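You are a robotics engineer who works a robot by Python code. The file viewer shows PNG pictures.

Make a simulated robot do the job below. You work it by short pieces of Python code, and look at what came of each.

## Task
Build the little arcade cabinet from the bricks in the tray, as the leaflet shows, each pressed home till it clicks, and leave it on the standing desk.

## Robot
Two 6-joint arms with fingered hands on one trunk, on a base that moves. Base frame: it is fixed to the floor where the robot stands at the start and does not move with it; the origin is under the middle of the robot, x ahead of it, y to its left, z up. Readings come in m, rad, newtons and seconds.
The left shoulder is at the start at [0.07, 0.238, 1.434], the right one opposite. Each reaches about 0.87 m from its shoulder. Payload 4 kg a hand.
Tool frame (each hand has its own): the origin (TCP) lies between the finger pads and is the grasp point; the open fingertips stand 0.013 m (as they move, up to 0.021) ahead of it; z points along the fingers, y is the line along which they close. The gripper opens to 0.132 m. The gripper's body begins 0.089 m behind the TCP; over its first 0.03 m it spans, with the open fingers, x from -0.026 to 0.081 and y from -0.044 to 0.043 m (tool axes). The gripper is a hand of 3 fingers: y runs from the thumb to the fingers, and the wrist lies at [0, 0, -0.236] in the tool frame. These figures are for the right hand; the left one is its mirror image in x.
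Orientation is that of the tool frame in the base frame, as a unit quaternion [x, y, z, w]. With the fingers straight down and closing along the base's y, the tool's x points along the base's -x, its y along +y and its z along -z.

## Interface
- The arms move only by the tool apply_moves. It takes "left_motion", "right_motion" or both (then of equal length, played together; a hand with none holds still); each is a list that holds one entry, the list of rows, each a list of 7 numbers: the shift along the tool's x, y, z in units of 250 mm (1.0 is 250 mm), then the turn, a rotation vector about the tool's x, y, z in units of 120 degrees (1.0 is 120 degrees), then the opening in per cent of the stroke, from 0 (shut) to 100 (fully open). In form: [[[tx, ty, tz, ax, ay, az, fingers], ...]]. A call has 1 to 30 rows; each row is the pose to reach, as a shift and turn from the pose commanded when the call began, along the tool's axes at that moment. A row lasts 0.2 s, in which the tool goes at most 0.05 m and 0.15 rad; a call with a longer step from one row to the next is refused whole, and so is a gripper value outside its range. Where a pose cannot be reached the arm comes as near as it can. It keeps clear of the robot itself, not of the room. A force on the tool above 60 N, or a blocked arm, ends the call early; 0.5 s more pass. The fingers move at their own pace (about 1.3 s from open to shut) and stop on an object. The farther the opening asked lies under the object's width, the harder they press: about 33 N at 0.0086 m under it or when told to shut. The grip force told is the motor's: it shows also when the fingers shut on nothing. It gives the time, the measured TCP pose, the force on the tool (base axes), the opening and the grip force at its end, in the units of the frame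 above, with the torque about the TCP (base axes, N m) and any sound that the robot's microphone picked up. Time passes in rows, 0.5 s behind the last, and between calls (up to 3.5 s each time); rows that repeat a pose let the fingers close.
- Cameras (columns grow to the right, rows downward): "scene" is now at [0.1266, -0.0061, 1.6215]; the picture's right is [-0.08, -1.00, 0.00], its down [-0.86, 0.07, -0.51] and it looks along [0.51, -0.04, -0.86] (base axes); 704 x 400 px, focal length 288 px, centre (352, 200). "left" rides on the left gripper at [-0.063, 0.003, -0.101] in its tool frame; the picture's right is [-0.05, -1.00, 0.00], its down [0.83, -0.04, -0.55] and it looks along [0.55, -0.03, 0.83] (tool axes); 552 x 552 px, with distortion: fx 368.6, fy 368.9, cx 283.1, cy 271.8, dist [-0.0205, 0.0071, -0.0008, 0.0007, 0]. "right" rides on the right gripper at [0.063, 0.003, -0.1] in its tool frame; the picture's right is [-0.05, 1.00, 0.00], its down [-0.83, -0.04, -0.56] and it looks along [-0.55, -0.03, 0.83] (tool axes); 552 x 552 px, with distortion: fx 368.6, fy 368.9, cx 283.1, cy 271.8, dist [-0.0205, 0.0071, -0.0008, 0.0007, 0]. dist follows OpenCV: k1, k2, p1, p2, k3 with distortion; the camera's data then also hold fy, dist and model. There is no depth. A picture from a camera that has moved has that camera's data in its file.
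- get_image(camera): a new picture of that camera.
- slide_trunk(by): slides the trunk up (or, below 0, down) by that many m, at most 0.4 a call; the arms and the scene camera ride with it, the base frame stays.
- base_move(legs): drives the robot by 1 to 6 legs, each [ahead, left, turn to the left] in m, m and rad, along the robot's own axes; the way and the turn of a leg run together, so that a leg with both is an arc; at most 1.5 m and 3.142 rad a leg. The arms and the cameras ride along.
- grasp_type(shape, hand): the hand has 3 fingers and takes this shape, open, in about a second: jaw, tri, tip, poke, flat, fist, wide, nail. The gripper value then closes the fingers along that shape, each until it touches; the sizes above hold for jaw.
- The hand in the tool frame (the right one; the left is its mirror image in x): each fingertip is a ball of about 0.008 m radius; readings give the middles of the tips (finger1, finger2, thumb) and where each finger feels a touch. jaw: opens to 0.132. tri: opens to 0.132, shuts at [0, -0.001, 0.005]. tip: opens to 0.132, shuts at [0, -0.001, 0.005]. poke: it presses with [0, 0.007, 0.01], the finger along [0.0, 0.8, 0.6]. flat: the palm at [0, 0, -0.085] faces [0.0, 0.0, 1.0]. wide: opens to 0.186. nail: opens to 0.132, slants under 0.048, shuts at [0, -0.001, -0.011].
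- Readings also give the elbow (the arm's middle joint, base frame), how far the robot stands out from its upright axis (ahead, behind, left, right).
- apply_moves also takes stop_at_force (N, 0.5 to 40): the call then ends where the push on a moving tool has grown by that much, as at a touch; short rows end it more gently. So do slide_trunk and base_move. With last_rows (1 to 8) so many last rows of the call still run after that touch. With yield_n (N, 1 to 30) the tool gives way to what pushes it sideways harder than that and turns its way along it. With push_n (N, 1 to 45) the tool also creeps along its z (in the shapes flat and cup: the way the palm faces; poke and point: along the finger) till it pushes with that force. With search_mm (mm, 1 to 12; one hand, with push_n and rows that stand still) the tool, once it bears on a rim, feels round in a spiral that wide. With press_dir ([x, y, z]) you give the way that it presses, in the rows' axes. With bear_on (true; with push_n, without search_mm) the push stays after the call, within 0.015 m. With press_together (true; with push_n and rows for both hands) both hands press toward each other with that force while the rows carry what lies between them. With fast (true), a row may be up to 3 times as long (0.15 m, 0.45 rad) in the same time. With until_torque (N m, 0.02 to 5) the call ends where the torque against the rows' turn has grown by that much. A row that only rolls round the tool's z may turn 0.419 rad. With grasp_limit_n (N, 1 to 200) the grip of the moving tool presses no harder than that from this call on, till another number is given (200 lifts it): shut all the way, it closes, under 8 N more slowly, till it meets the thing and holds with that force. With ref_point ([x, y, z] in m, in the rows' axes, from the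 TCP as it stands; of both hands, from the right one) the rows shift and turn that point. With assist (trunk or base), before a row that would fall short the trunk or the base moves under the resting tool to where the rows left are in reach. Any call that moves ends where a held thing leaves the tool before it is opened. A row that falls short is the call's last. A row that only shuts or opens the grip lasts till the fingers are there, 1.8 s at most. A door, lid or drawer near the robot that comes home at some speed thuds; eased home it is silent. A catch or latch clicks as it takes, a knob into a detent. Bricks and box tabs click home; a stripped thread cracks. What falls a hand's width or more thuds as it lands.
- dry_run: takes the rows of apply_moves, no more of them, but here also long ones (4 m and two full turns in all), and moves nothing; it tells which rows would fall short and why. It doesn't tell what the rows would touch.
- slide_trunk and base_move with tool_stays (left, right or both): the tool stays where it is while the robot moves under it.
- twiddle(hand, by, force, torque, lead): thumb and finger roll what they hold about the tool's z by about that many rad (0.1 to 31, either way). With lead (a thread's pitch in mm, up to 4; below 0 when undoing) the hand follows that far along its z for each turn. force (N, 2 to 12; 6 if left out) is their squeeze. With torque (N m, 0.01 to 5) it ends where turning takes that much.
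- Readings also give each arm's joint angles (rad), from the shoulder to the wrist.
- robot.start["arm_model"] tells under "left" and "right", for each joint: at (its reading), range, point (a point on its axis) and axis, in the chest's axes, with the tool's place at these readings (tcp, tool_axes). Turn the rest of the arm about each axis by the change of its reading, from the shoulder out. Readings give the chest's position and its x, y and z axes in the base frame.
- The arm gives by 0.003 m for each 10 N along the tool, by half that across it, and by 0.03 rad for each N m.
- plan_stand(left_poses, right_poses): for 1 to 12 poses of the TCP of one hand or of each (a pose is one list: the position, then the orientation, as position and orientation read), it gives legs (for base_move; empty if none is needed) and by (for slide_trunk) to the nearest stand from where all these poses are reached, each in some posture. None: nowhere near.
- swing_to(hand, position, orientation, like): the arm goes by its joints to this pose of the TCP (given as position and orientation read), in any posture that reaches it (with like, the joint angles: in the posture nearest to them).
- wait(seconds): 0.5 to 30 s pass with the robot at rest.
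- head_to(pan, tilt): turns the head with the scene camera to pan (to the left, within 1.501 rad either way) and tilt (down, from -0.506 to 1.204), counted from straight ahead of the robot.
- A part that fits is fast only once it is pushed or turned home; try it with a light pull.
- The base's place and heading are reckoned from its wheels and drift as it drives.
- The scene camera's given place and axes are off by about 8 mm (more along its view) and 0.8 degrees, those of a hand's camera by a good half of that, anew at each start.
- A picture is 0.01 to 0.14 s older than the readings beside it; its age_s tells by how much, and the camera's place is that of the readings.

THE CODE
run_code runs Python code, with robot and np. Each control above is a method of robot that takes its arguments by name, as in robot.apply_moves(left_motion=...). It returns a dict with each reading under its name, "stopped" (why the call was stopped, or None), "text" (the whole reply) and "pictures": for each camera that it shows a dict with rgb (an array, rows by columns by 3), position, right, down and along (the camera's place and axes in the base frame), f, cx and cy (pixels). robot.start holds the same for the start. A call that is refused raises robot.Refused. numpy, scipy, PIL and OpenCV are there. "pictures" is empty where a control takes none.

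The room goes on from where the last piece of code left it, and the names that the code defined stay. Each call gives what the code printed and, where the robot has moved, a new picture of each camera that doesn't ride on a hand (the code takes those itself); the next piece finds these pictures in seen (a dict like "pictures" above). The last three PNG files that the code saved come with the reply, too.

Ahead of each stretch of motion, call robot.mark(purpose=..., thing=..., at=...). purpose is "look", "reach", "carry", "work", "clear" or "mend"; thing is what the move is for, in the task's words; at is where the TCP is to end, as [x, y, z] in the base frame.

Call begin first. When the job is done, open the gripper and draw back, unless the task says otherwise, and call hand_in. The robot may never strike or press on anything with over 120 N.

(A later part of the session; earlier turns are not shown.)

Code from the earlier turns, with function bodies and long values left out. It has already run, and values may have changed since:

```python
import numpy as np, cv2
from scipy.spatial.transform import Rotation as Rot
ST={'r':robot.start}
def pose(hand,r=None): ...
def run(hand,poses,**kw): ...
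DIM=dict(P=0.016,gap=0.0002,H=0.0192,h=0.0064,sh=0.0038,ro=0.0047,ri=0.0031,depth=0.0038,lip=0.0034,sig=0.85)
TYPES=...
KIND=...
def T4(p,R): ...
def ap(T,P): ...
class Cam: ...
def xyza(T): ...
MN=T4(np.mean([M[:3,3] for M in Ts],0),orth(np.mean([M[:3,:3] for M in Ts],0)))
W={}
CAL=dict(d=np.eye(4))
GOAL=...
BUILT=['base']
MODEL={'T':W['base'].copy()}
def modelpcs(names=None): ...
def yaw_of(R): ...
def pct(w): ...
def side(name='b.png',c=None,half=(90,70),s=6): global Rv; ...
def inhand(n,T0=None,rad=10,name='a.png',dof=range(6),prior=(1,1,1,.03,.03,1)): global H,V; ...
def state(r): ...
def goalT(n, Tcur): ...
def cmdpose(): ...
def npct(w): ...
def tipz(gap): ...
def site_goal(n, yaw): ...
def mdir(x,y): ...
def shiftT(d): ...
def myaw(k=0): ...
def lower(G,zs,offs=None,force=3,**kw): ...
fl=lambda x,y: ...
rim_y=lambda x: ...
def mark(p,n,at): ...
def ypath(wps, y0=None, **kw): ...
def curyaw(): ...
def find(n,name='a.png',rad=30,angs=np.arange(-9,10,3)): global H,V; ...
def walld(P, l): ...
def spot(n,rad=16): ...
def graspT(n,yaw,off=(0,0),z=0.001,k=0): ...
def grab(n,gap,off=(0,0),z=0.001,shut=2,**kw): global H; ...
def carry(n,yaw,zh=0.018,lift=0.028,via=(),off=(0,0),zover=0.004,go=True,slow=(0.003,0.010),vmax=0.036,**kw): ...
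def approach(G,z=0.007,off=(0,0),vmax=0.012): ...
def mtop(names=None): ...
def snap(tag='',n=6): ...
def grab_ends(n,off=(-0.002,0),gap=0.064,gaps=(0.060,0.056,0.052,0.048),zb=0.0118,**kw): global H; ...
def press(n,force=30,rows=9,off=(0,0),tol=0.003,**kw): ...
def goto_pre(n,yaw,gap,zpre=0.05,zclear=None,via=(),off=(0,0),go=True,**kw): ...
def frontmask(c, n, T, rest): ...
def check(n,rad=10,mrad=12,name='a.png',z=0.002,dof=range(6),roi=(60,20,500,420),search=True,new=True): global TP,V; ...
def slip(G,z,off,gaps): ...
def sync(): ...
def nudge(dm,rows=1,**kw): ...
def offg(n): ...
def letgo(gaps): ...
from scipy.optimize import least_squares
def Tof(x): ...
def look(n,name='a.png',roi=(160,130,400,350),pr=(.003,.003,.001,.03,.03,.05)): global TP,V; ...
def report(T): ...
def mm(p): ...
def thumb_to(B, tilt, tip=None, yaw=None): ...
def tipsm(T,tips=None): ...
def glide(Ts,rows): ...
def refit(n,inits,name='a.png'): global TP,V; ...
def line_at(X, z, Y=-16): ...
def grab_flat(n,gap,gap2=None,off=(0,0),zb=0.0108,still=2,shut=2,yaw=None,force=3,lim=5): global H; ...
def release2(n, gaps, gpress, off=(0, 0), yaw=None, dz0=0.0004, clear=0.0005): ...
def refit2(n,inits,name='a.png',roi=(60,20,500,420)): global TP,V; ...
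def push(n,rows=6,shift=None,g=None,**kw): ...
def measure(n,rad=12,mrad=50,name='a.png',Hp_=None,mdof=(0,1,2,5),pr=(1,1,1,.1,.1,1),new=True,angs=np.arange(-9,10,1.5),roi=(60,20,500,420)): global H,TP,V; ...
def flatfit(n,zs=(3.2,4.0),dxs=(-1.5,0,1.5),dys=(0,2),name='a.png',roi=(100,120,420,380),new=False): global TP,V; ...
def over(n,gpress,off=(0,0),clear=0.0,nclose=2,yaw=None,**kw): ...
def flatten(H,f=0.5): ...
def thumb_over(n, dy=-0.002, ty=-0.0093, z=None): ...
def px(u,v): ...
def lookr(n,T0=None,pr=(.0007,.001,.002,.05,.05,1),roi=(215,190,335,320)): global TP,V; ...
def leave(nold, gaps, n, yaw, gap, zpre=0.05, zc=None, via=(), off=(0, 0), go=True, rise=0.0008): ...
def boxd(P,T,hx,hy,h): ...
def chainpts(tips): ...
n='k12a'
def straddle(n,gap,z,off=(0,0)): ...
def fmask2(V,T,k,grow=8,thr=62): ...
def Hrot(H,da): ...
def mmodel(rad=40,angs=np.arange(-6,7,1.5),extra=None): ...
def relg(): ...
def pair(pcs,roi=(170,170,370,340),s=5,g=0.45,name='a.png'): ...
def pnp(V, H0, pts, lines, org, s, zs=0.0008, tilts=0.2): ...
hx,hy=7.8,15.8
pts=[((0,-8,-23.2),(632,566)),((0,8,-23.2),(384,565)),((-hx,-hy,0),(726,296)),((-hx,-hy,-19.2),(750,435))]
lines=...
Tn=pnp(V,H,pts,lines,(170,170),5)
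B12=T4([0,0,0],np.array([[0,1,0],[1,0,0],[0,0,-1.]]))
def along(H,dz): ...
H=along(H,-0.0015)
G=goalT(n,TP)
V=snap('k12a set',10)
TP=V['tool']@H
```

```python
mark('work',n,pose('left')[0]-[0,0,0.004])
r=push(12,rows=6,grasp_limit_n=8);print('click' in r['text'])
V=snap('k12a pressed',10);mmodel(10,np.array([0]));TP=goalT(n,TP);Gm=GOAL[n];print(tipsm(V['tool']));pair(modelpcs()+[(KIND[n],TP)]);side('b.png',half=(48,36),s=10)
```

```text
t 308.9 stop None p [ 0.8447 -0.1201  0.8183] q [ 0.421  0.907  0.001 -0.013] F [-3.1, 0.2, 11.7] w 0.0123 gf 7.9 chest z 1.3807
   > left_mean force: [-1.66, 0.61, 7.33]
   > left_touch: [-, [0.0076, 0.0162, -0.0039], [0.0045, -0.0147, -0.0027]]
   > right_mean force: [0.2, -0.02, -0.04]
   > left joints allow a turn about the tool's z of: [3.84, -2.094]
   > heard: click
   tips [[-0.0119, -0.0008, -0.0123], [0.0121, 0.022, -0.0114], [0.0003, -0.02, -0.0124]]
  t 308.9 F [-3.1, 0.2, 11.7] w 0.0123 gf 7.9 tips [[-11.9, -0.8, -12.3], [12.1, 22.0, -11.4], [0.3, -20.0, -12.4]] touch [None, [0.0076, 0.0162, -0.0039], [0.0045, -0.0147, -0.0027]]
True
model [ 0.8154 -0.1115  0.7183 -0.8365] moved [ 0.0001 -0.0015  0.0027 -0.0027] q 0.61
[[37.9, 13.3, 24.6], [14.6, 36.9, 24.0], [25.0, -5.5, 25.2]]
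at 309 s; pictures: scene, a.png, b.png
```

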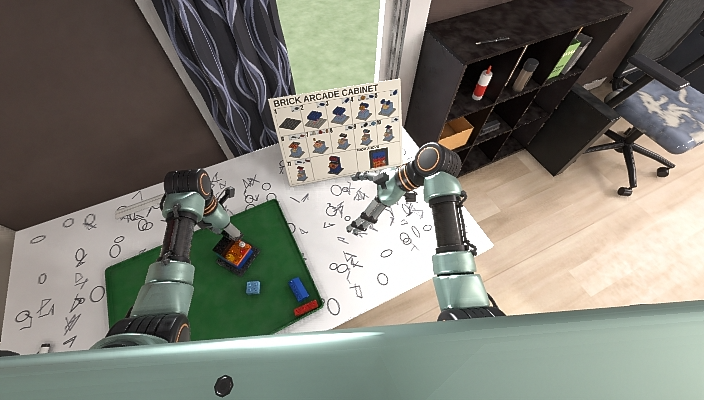

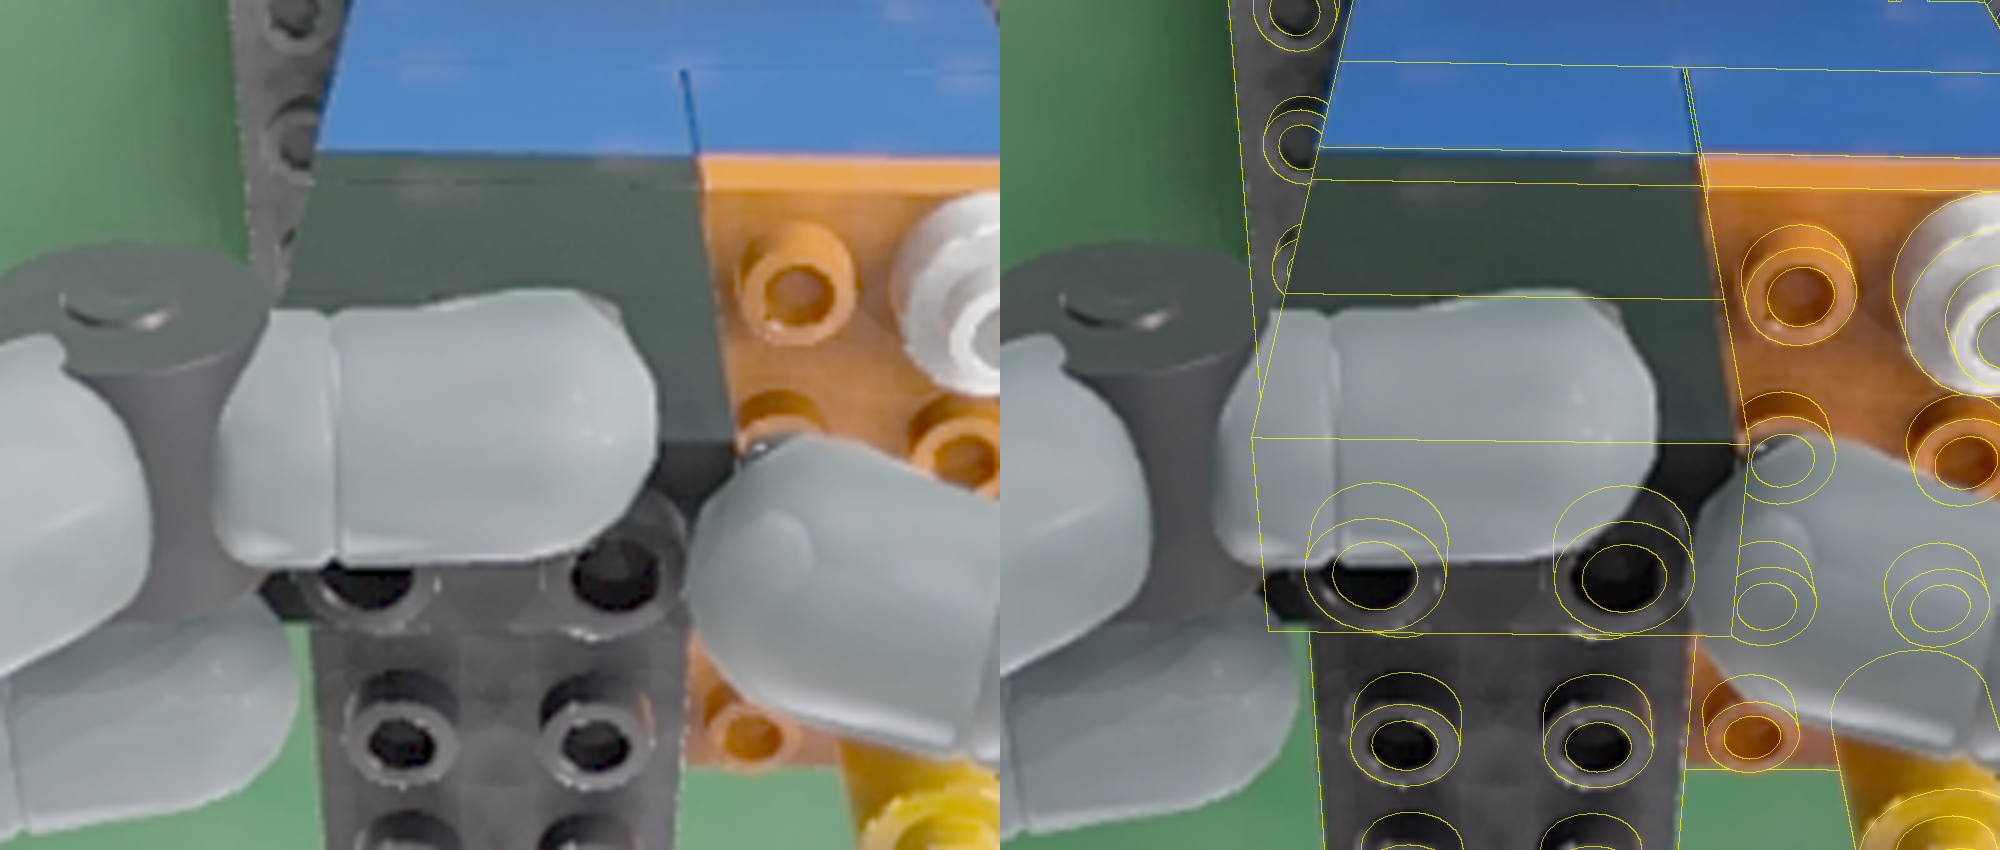

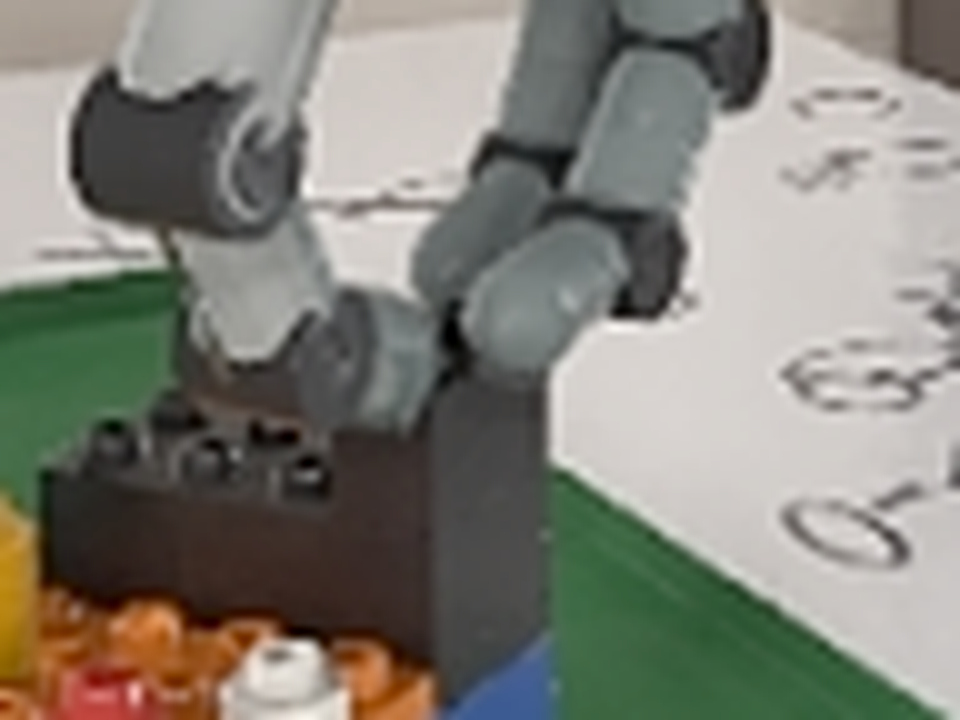

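```python
BUILT.append('k12a');n='lb22'
r=leave('k12a',(0.034,0.040,0.042),n,xyza(W[n])[3]+np.pi/2,0.043,zpre=0.055,via=[(np.array([0.735,-0.135,0.838]),-0.45,pct(0.043))],go=False)
for p,R,g in r: print(np.round(p,4),round(yaw_of(R),2),round(g,1))
```

```text
commanded - measured [ 0.0019  0.0006 -0.0078]
12 every row is in reach
left fingertips at the last pose, as now bent (base frame): [[0.714, -0.139, 0.785], [0.697, -0.112, 0.783], [0.697, -0.155, 0.784]]
[ 0.8433 -0.1209  0.8207] -0.87 25.8
[ 0.8433 -0.1209  0.821 ] -0.87 30.3
[ 0.8433 -0.1209  0.8213] -0.87 31.8
[ 0.8433 -0.1209  0.8263] -0.87 31.8
[ 0.8413 -0.1211  0.8407] -0.87 31.8
[ 0.8159 -0.1239  0.8465] -0.81 31.8
[ 0.7884 -0.1276  0.8442] -0.69 32.1
[ 0.7615 -0.1313  0.8411] -0.57 32.3
[ 0.7353 -0.1349  0.8363] -0.45 32.6
[ 0.7196 -0.1356  0.8062] -0.36 32.6
[ 0.7082 -0.136   0.7827] -0.29 32.6
[ 0.7029 -0.1362  0.7717] -0.26 32.6
at 309 s; pictures: scene
```

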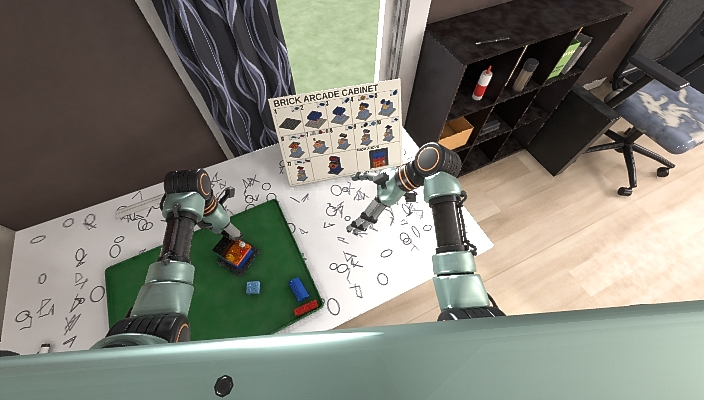

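```python
def tipsat(g):
    w=g/100*0.132;z=tipz(w);return [[-0.012,w/2+0.008,z],[0.012,w/2+0.008,z],[0,-w/2-0.009,z-0.001]]
def boxof(k):
    a,b,hh=TYPES[k];return a*0.008,b*0.008,DIM[hh]+0.004
def clearance(ps,others=(),tips=None,held=None,skip=0,start=True):
    obs=[(b,MODEL['T']@GOAL[b],KIND[b]) for b in BUILT]+[(b,W[b],KIND[b]) for b in others]
    out=[]
    for i,(p,R,g) in enumerate(ps):
        if i<skip: continue
        best=(1,'')
        for u in ((0.5,1) if i>skip else (1,)):
            pp=p if u==1 else (p+ps[i-1][0])/2
            S=[(pp+R@q,rr) for f in chainpts(tips or tipsat(g)) for q,rr in f]+[(pp+R@np.array([x,y,-0.089]),0.002) for x in(-0.081,-0.05) for y in(-0.02,0,0.02)]
            if held:
                hx,hy,hh=boxof(KIND[held]);Th=T4(pp,R)@H
                S+=[(ap(Th,np.array([x,y,0])),0) for x in np.linspace(-hx,hx,5) for y in np.linspace(-hy,hy,5)]
            P=np.array([s[0] for s in S]);rr=np.array([s[1] for s in S])
            for b,Tb,k in obs:
                d=(boxd(P,Tb,*boxof(k))-rr).min()
                if d<best[0]: best=(d,b)
        out.append((i,round(best[0]*1000,1),best[1]))
    return out
ps=r;cl=clearance(ps,others=('b14',),skip=4);print(cl)
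if min(c_[1] for c_ in cl)>5:
    mark('reach',n,ps[-1][0]);r=run('left',ps);state(r);find(n,rad=20)
```

```text
[(4, np.float64(15.2), 'k12a'), (5, np.float64(15.5), 'k12a'), (6, np.float64(18.1), 'k12a'), (7, np.float64(27.9), 'k12a'), (8, np.float64(29.4), 'yel'), (9, np.float64(19.3), 'yel'), (10, np.float64(20.9), 'op34'), (11, np.float64(26.7), 'op34')]
t 312.3 stop None p [ 0.7027 -0.1362  0.7719] q [ 0.133  0.991  0.002 -0.003] F [0.2, -0.1, 0.4] w 0.0419 gf 0.2 chest z 1.3785
   > left joints allow a turn about the tool's z of: [4.538, -1.396]
  t 312.3 F [0.2, -0.1, 0.4] w 0.0419 gf 0.2 tips [[-11.6, 29.3, -11.0], [11.7, 28.1, -11.5], [-0.7, -29.9, -12.2]] touch None
lb22 [ 0.7033 -0.1379  0.7181 -1.8324] was [ 0.7029 -0.1362  0.7167 -1.8328] q 0.83 sig [0.     0.     0.0001 0.001 ]
at 312 s; pictures: scene, a.png
```

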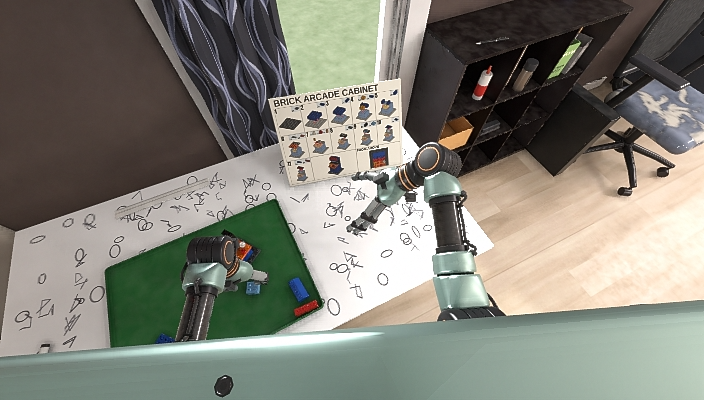

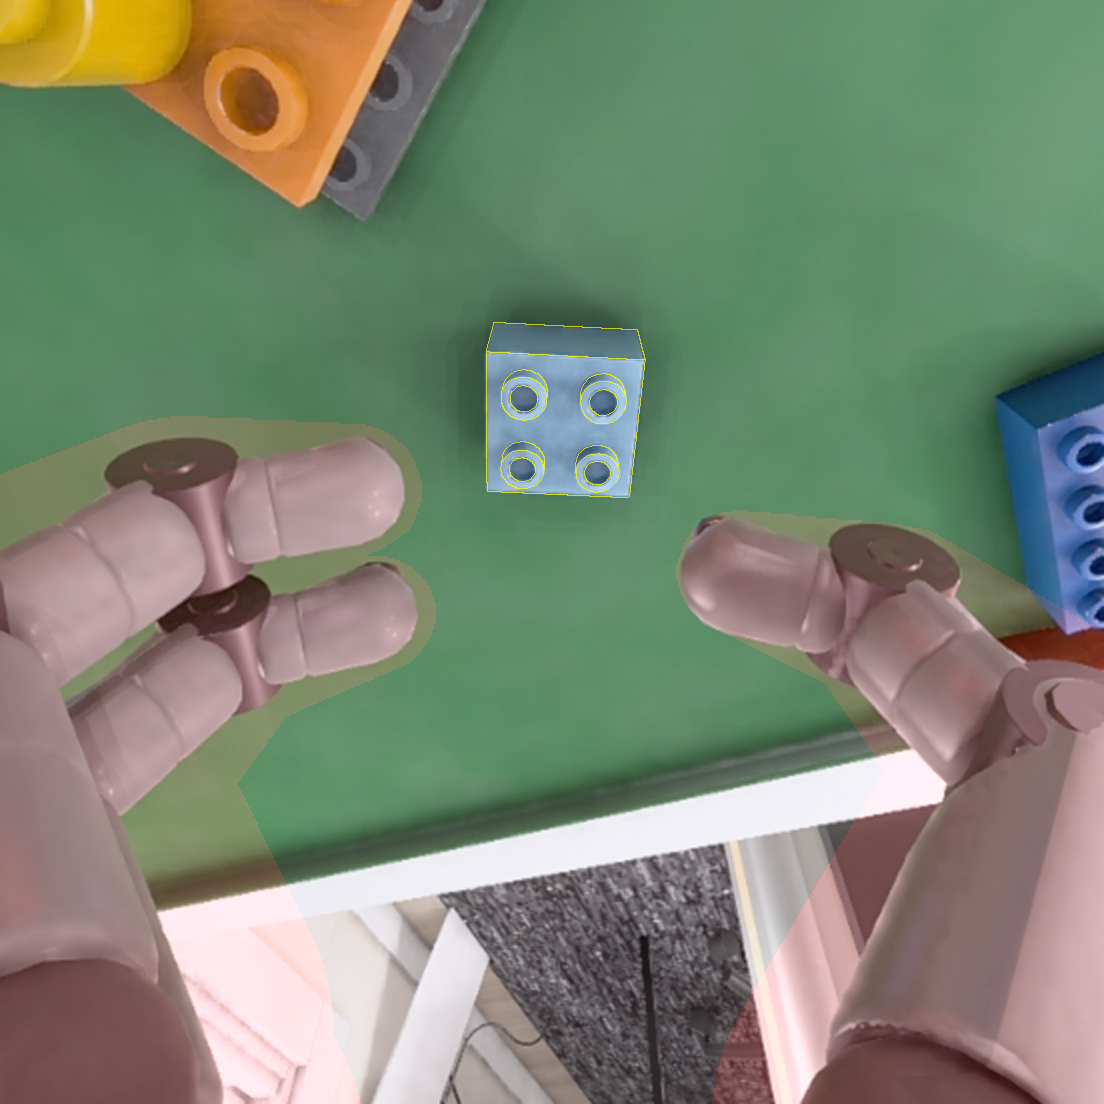

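```python
Tg=graspT(n,curyaw(),(0.002,0),0.0055);print(clearance([(Tg[:3,3],Tg[:3,:3],pct(0.042))],others=('b14',)))
r=grab(n,0.042,off=(0.0018,0),z=0.0055,shut=1)
T=inhand(n)
```

```text
[(0, np.float64(10.2), 'red')]
t 315.1 stop None p [ 0.7029 -0.1363  0.7206] q [0.128 0.992 0.001 0.001] F [-1.1, -0.1, 0.6] w 0.0275 gf 5.3 chest z 1.3785
   > left_touch: [[-0.0125, 0.0151, -0.0106], [0.0109, 0.0149, -0.011], [0.0004, -0.0174, -0.0119]]
   > left joints allow a turn about the tool's z of: [4.538, -1.396]
  t 315.1 F [-1.1, -0.1, 0.6] w 0.0275 gf 5.3 tips [[-11.9, 20.8, -10.7], [11.9, 20.9, -10.6], [-0.2, -23.9, -11.7]] touch [[-0.0125, 0.0151, -0.0106], [0.0109, 0.0149, -0.011], [0.0004, -0.0174, -0.0119]]
in tool [-0.0005 -0.0006  0.0035] tilt [-0.0121  0.0116] yaw -1.5656 world [ 0.702  -0.1378  0.7183 -1.8258] q 0.71
at 315 s; pictures: scene, a.png
```

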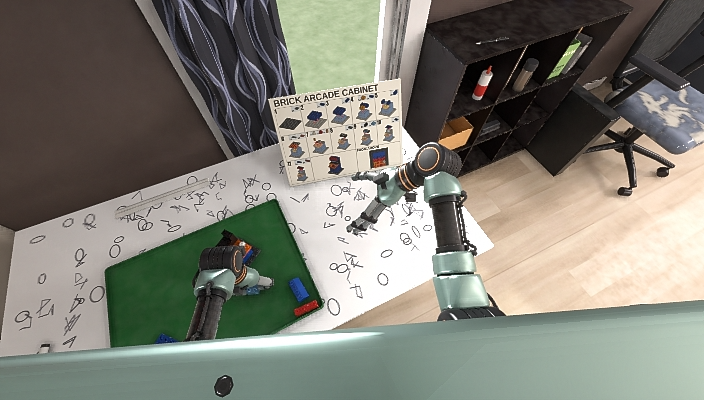

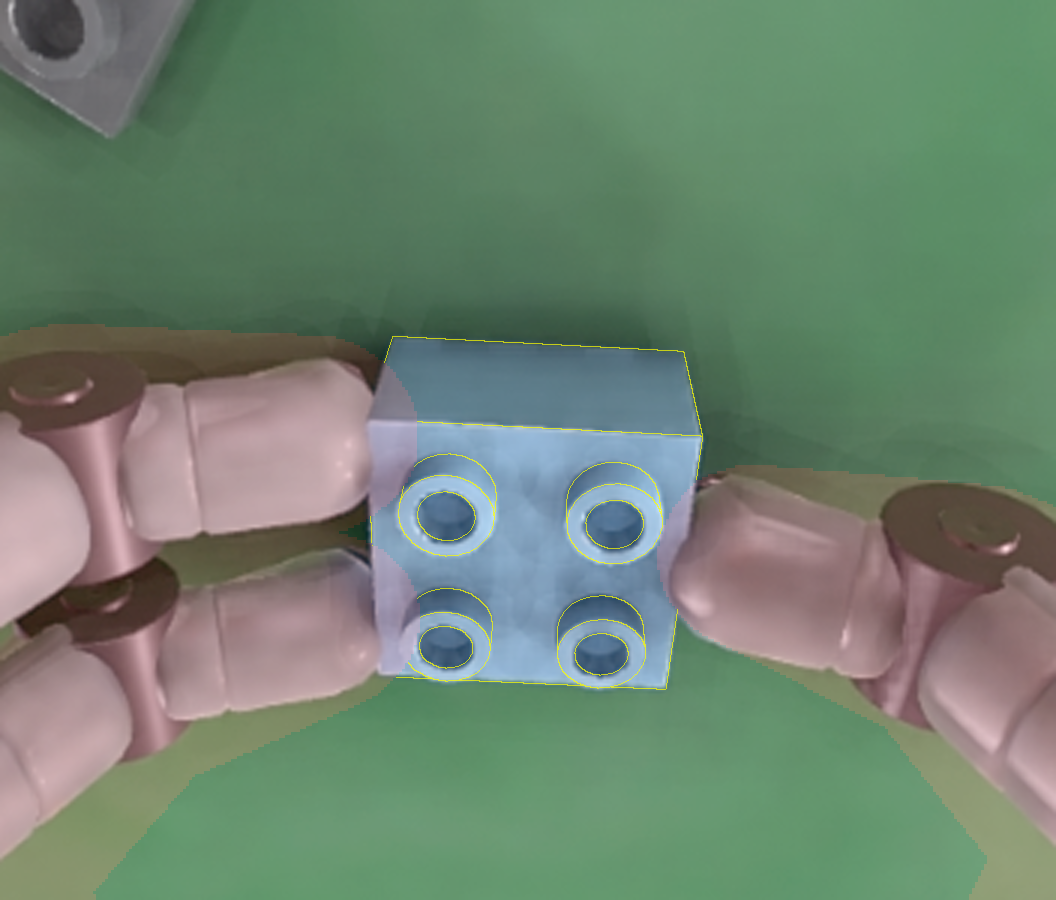

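```python
p0=pose('left')[0]
via=[(np.array([0.712,-0.134,0.815]),-0.35),(np.array([0.765,-0.118,0.840]),-0.6)]
ps=carry(n,myaw(0),zh=0.014,lift=0.04,off=(-0.004,0),zover=0.015,via=via,go=False)
cl=clearance(ps,tips=ST['r']['left_fingertips'],held=n,skip=1);print(cl)
if min(c_[1] for c_ in cl[:-2])>5:
    mark('carry',n,(site_goal(n,myaw(0))@np.linalg.inv(H))[:3,3]);r=run('left',ps);state(r)
    G=measure(n,rad=8,mrad=30);side('b.png',half=(48,36),s=10)
```

```text
11 every row is in reach
left fingertips at the last pose, as now bent (base frame): [[0.848, -0.091, 0.835], [0.832, -0.073, 0.835], [0.807, -0.112, 0.836]] [ 0.8247 -0.097   0.8254] -0.841684353490109
[(1, np.float64(18.1), 'yel'), (2, np.float64(22.1), 'yel'), (3, np.float64(27.4), 'op34'), (4, np.float64(24.6), 'op34'), (5, np.float64(23.2), 'yel'), (6, np.float64(18.1), 'yel'), (7, np.float64(21.1), 'yel'), (8, np.float64(14.9), 'k12a'), (9, np.float64(6.3), 'k12a'), (10, np.float64(3.5), 'k12a')]
t 317.7 stop None p [ 0.824  -0.0964  0.8246] q [0.407 0.913 0.004 0.007] F [-1.0, -0.2, 0.0] w 0.0275 gf 4.8 chest z 1.3795
   > left_touch: [[-0.0121, 0.0151, -0.0102], [0.0111, 0.0138, -0.0107], [-0.0008, -0.0161, -0.0119]]
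   > left joints allow a turn about the tool's z of: [3.84, -1.92]
  t 317.7 F [-1.0, -0.2, 0.0] w 0.0275 gf 4.8 tips [[-11.9, 20.8, -10.7], [11.9, 20.9, -10.6], [-0.2, -23.9, -11.7]] touch [[-0.0121, 0.0151, -0.0102], [0.0111, 0.0138, -0.0107], [-0.0008, -0.0161, -0.0119]]
held: in tool [-0.0005 -0.0007  0.0036] tilt [-0.0139  0.0085] q 0.65 ['k12a']
model [ 0.8146 -0.1109  0.7165 -0.8342] moved [-0.0007  0.0005 -0.0018  0.0023] q 0.61
piece vs goal (model axes) mm [-5.75 -1.08 15.08] rot [ 0.0038  0.0012 -0.0014]
at 318 s; pictures: scene, a.png, b.png
```

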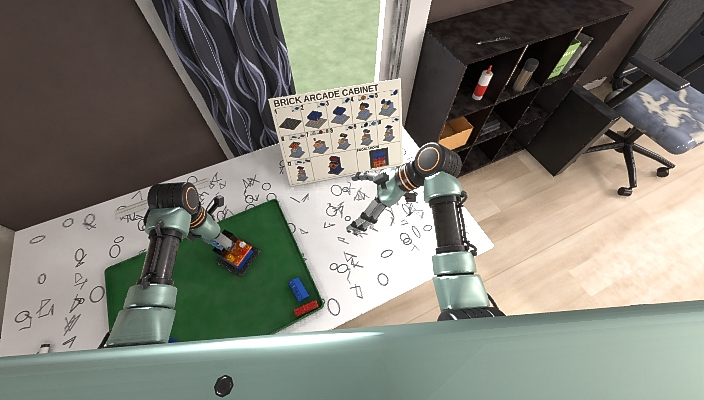

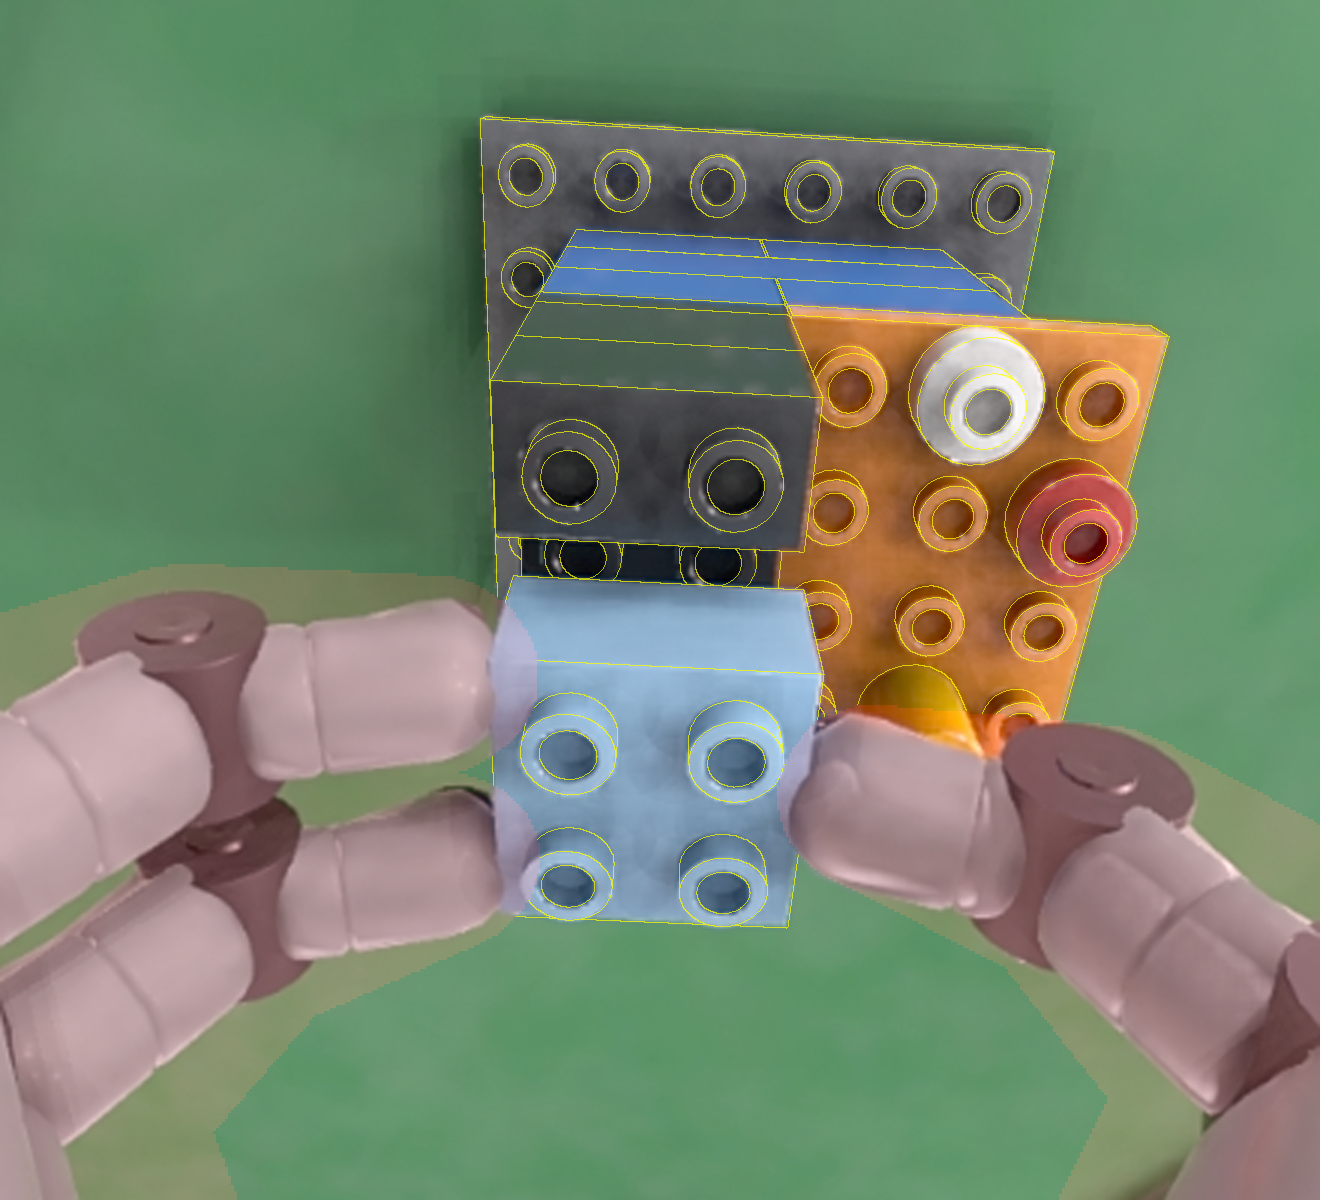

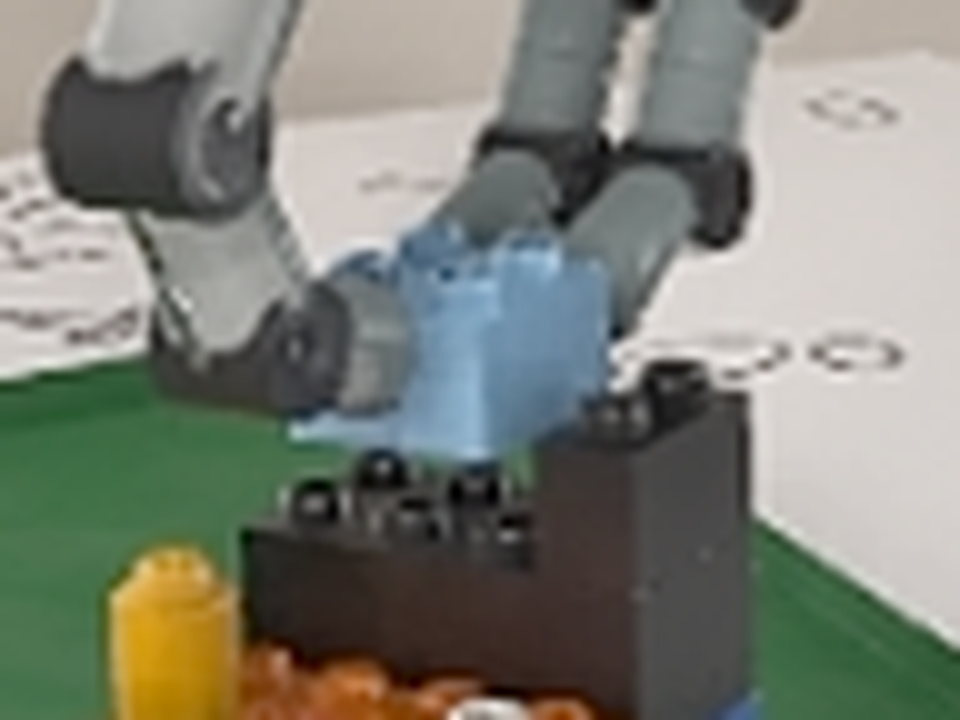

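```python
r=lower(G,[0.0105,0.0075,0.0060,0.0048,0.0036,0.0025],offs=[(-0.003,0),(-0.0013,0),(-0.0003,0),(0,0),(0,0),(0,0)],force=2.5)
Gm=GOAL[n];G=measure(n,rad=6,mrad=0);print(tipsm(V['tool']));side('b.png',half=(48,36),s=10)
```

```text
t 319.3 stop None p [ 0.8304 -0.0988  0.8125] q [ 0.408  0.913 -0.001  0.007] F [-0.8, 0.4, 2.4] w 0.0274 gf 5.2 chest z 1.3795
   > left_touch: [[-0.0114, 0.0144, -0.0117], [0.0111, 0.014, -0.0108], [0.0001, -0.0181, -0.0114]]
   > left joints allow a turn about the tool's z of: [3.84, -1.92]
  t 319.3 F [-0.8, 0.4, 2.4] w 0.0274 gf 5.2 tips [[-11.9, 20.8, -10.7], [11.9, 20.9, -10.6], [-0.2, -23.9, -11.7]] touch [[-0.0114, 0.0144, -0.0117], [0.0111, 0.014, -0.0108], [0.0001, -0.0181, -0.0114]]
held: in tool [-0.0009 -0.0008  0.0028] tilt [-0.0107  0.0081] q 0.69 ['k12a']
model [ 0.8166 -0.1103  0.7176 -0.8381] moved [ 0.002   0.0006  0.001  -0.0039] q 0.56
piece vs goal (model axes) mm [0.31 0.3  3.84] rot [-0.0053 -0.0047  0.0005]
[[11.2, 37.8, 17.5], [-12.6, 38.0, 17.1], [-0.7, -6.9, 18.2]]
at 319 s; pictures: scene, a.png, b.png
```

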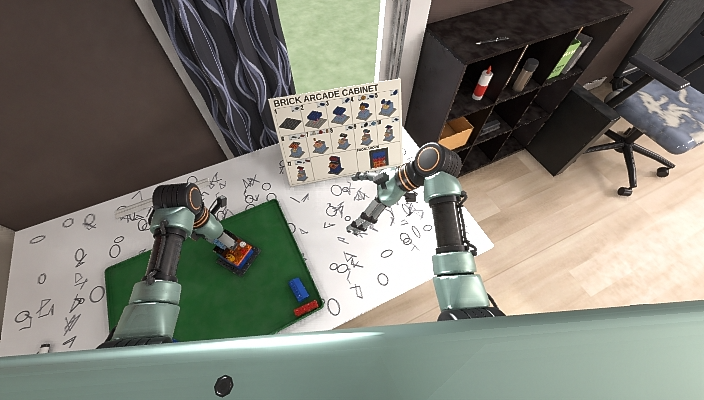

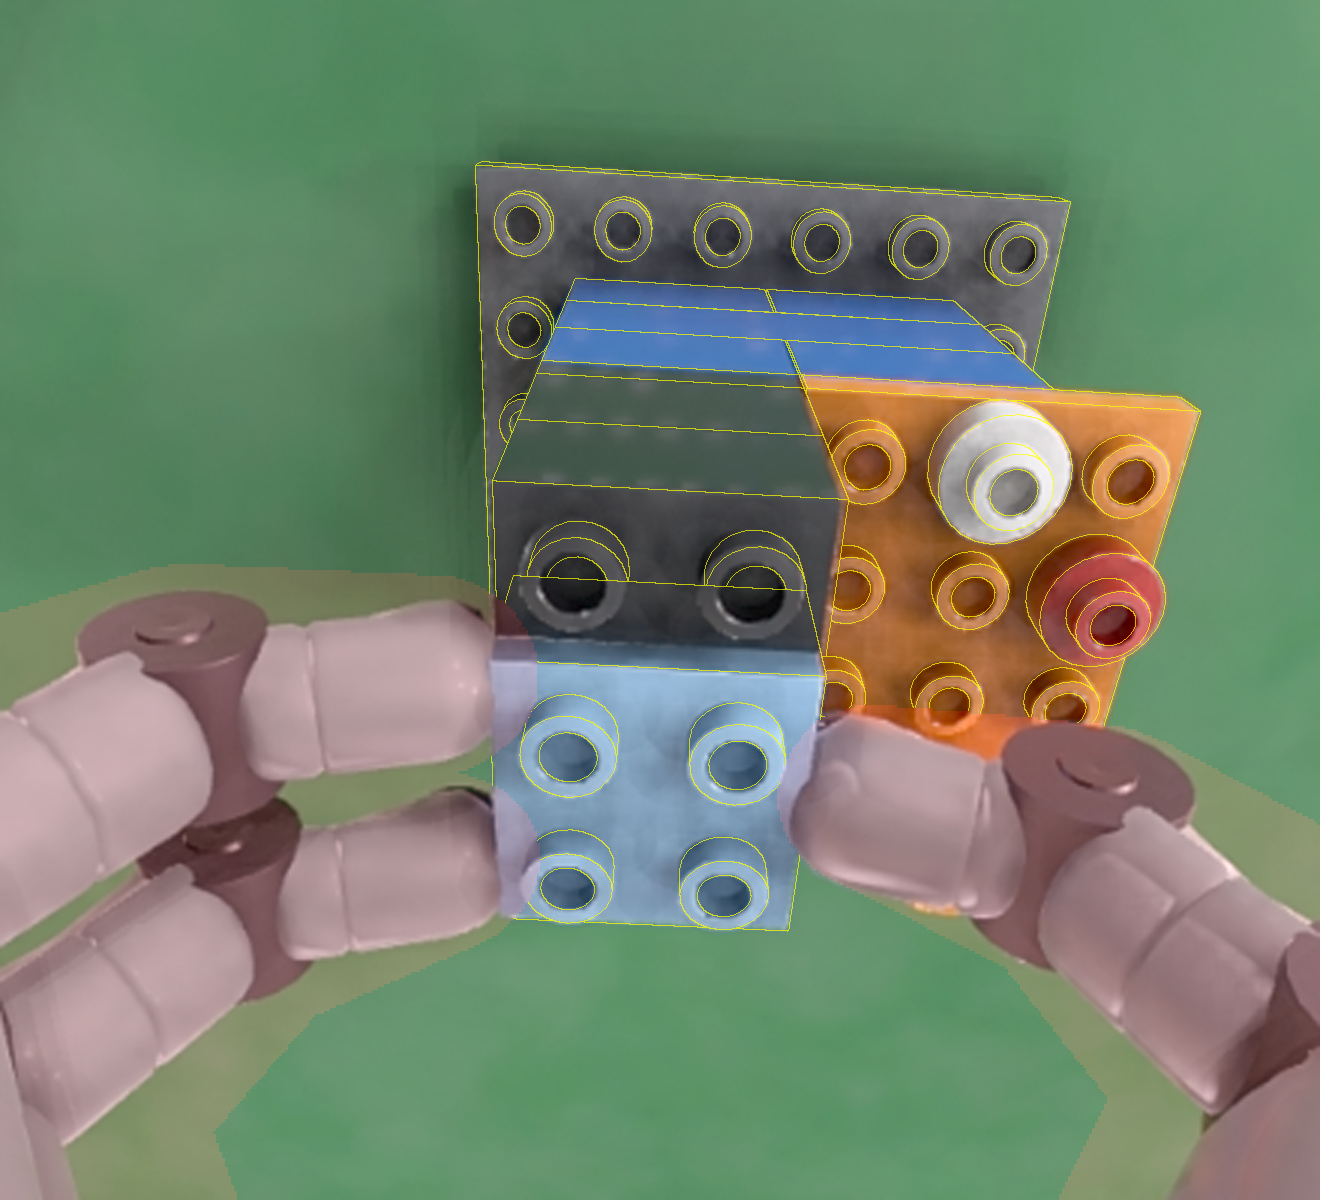

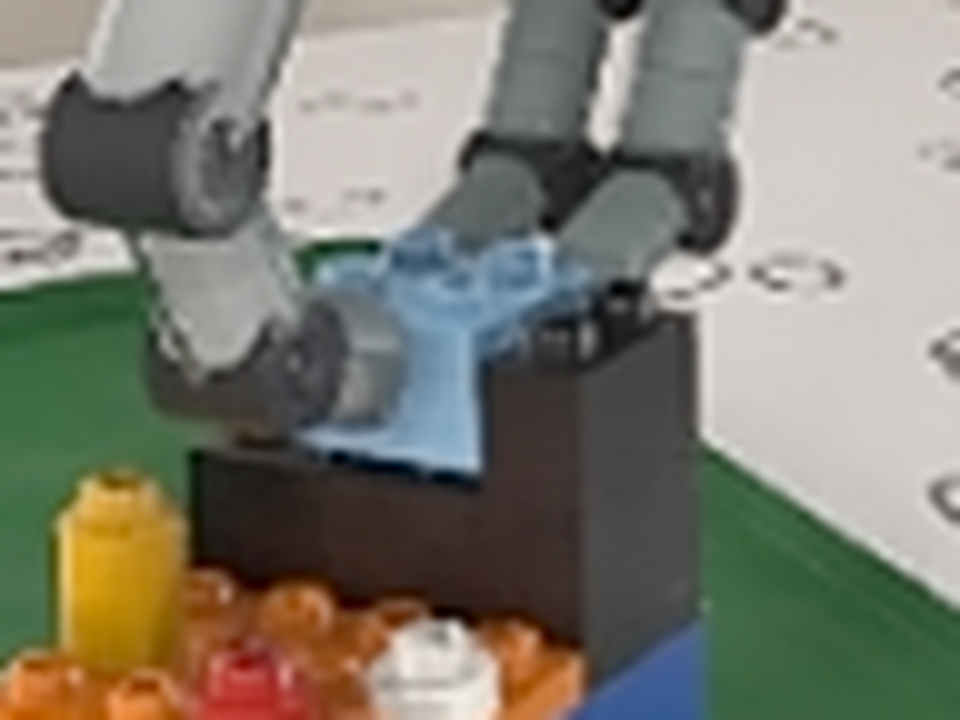

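```python
mark('work',n,pose('left')[0]-[0,0,0.004])
r=push(21,rows=7,grasp_limit_n=13);print('click' in r['text'])
G=measure(n,rad=8,mrad=10,angs=np.array([0]));print(tipsm(V['tool']));side('b.png',half=(48,36),s=10)
```

```text
t 320.9 stop None p [ 0.8307 -0.0992  0.8058] q [0.408 0.913 0.    0.009] F [-1.4, 2.2, 19.2] w 0.0287 gf 12.9 chest z 1.3794
   > left_mean force: [-1.31, 1.19, 13.11]
   > left_touch: [[-0.0123, 0.0141, -0.0128], [0.0111, 0.0136, -0.0129], [0.0006, -0.0172, -0.01]]
   > right_mean force: [-0.06, -0.03, 0.13]
   > left joints allow a turn about the tool's z of: [3.84, -1.92]
   > heard: click
   tips [[-0.0121, 0.0192, -0.0125], [0.0121, 0.019, -0.0128], [-0.0003, -0.0241, -0.0138]]
  t 320.9 F [-1.4, 2.2, 19.2] w 0.0287 gf 12.9 tips [[-12.1, 19.2, -12.5], [12.1, 19.0, -12.8], [-0.3, -24.1, -13.8]] touch [[-0.0123, 0.0141, -0.0128], [0.0111, 0.0136, -0.0129], [0.0006, -0.0172, -0.01]]
True
held: in tool [-0.0004 -0.0014 -0.0011] tilt [-0.0273  0.0071] q 0.68 ['k12a']
model [ 0.8153 -0.1118  0.7163 -0.8339] moved [-0.0013 -0.0015 -0.0013  0.0042] q 0.56
piece vs goal (model axes) mm [0.22 0.24 0.16] rot [ 0.0023  0.008  -0.0009]
[[11.9, 36.6, 12.0], [-12.4, 36.6, 11.8], [-0.2, -6.6, 12.7]]
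at 321 s; pictures: scene, a.png, b.png
```

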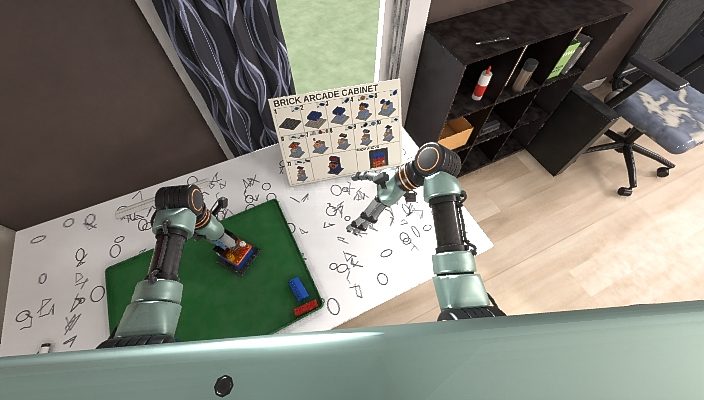

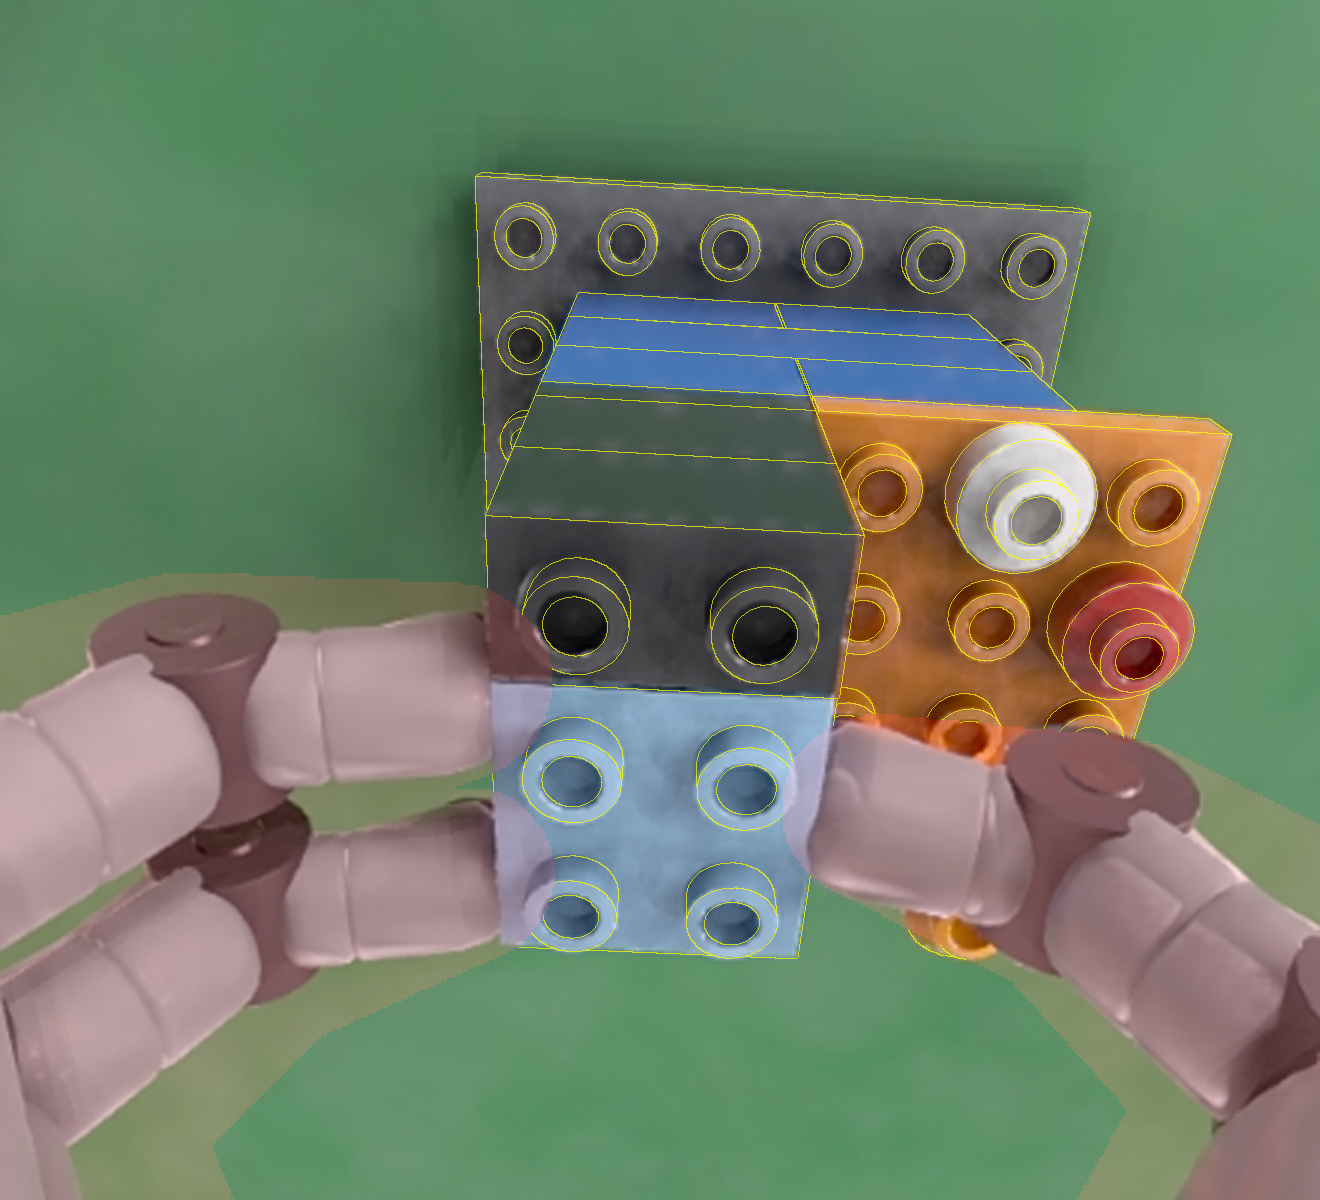

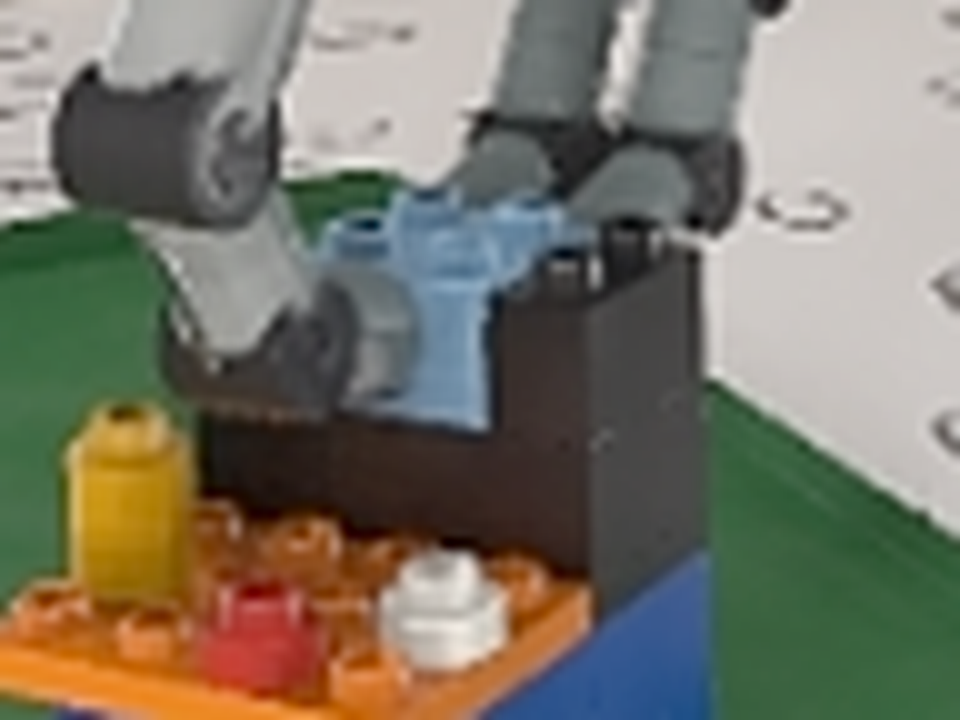

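```python
BUILT.append('lb22');n='k12b'
via=[(np.array([0.76,-0.02,0.838]),-0.92,pct(0.042))]
ps=leave('lb22',(0.036,0.042),n,xyza(W[n])[3]+np.pi/2,0.042,zpre=0.055,via=via,go=False)
cl=clearance(ps,others=('bp34',),skip=2);print(cl)
mark('reach',n,ps[-1][0]);r=run('left',ps);state(r);find(n,rad=20)
try: spot('bp34')
except Exception as e: print(e)
```

```text
commanded - measured [ 0.0008  0.     -0.0094]
16 every row is in reach
left fingertips at the last pose, as now bent (base frame): [[0.601, 0.178, 0.787], [0.591, 0.2, 0.787], [0.557, 0.171, 0.788]]
[(2, np.float64(4.5), 'lb22'), (3, np.float64(4.6), 'lb22'), (4, np.float64(13.9), 'lb22'), (5, np.float64(21.3), 'lb22'), (6, np.float64(41.5), 'lb22'), (7, np.float64(64.7), 'k24'), (8, np.float64(92.8), 'k24'), (9, np.float64(109.9), 'bp34'), (10, np.float64(87.5), 'bp34'), (11, np.float64(74.8), 'bp34'), (12, np.float64(65.8), 'bp34'), (13, np.float64(57.5), 'bp34'), (14, np.float64(55.6), 'bp34'), (15, np.float64(57.9), 'bp34')]
t 325.8 stop None p [0.5772 0.1816 0.774 ] q [ 0.547  0.837  0.001 -0.002] F [0.5, 0.0, 0.3] w 0.0412 gf 0.1 chest z 1.3797
   > left joints allow a turn about the tool's z of: [3.665, -2.269]
  t 325.8 F [0.5, 0.0, 0.3] w 0.0412 gf 0.1 tips [[-11.8, 28.9, -11.7], [12.0, 29.0, -11.4], [-0.3, -30.3, -12.2]] touch None
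k12b [ 0.5768  0.1805  0.7153 -2.7131] was [ 0.5787  0.181   0.7167 -2.7293] q 0.61 sig [0.     0.0001 0.0002 0.0026]
bp34 [ 0.6276  0.1082  0.7167 -2.2702] [-0.0008 -0.0007  0.      0.005 ] 0.76
at 326 s; pictures: scene, a.png
```

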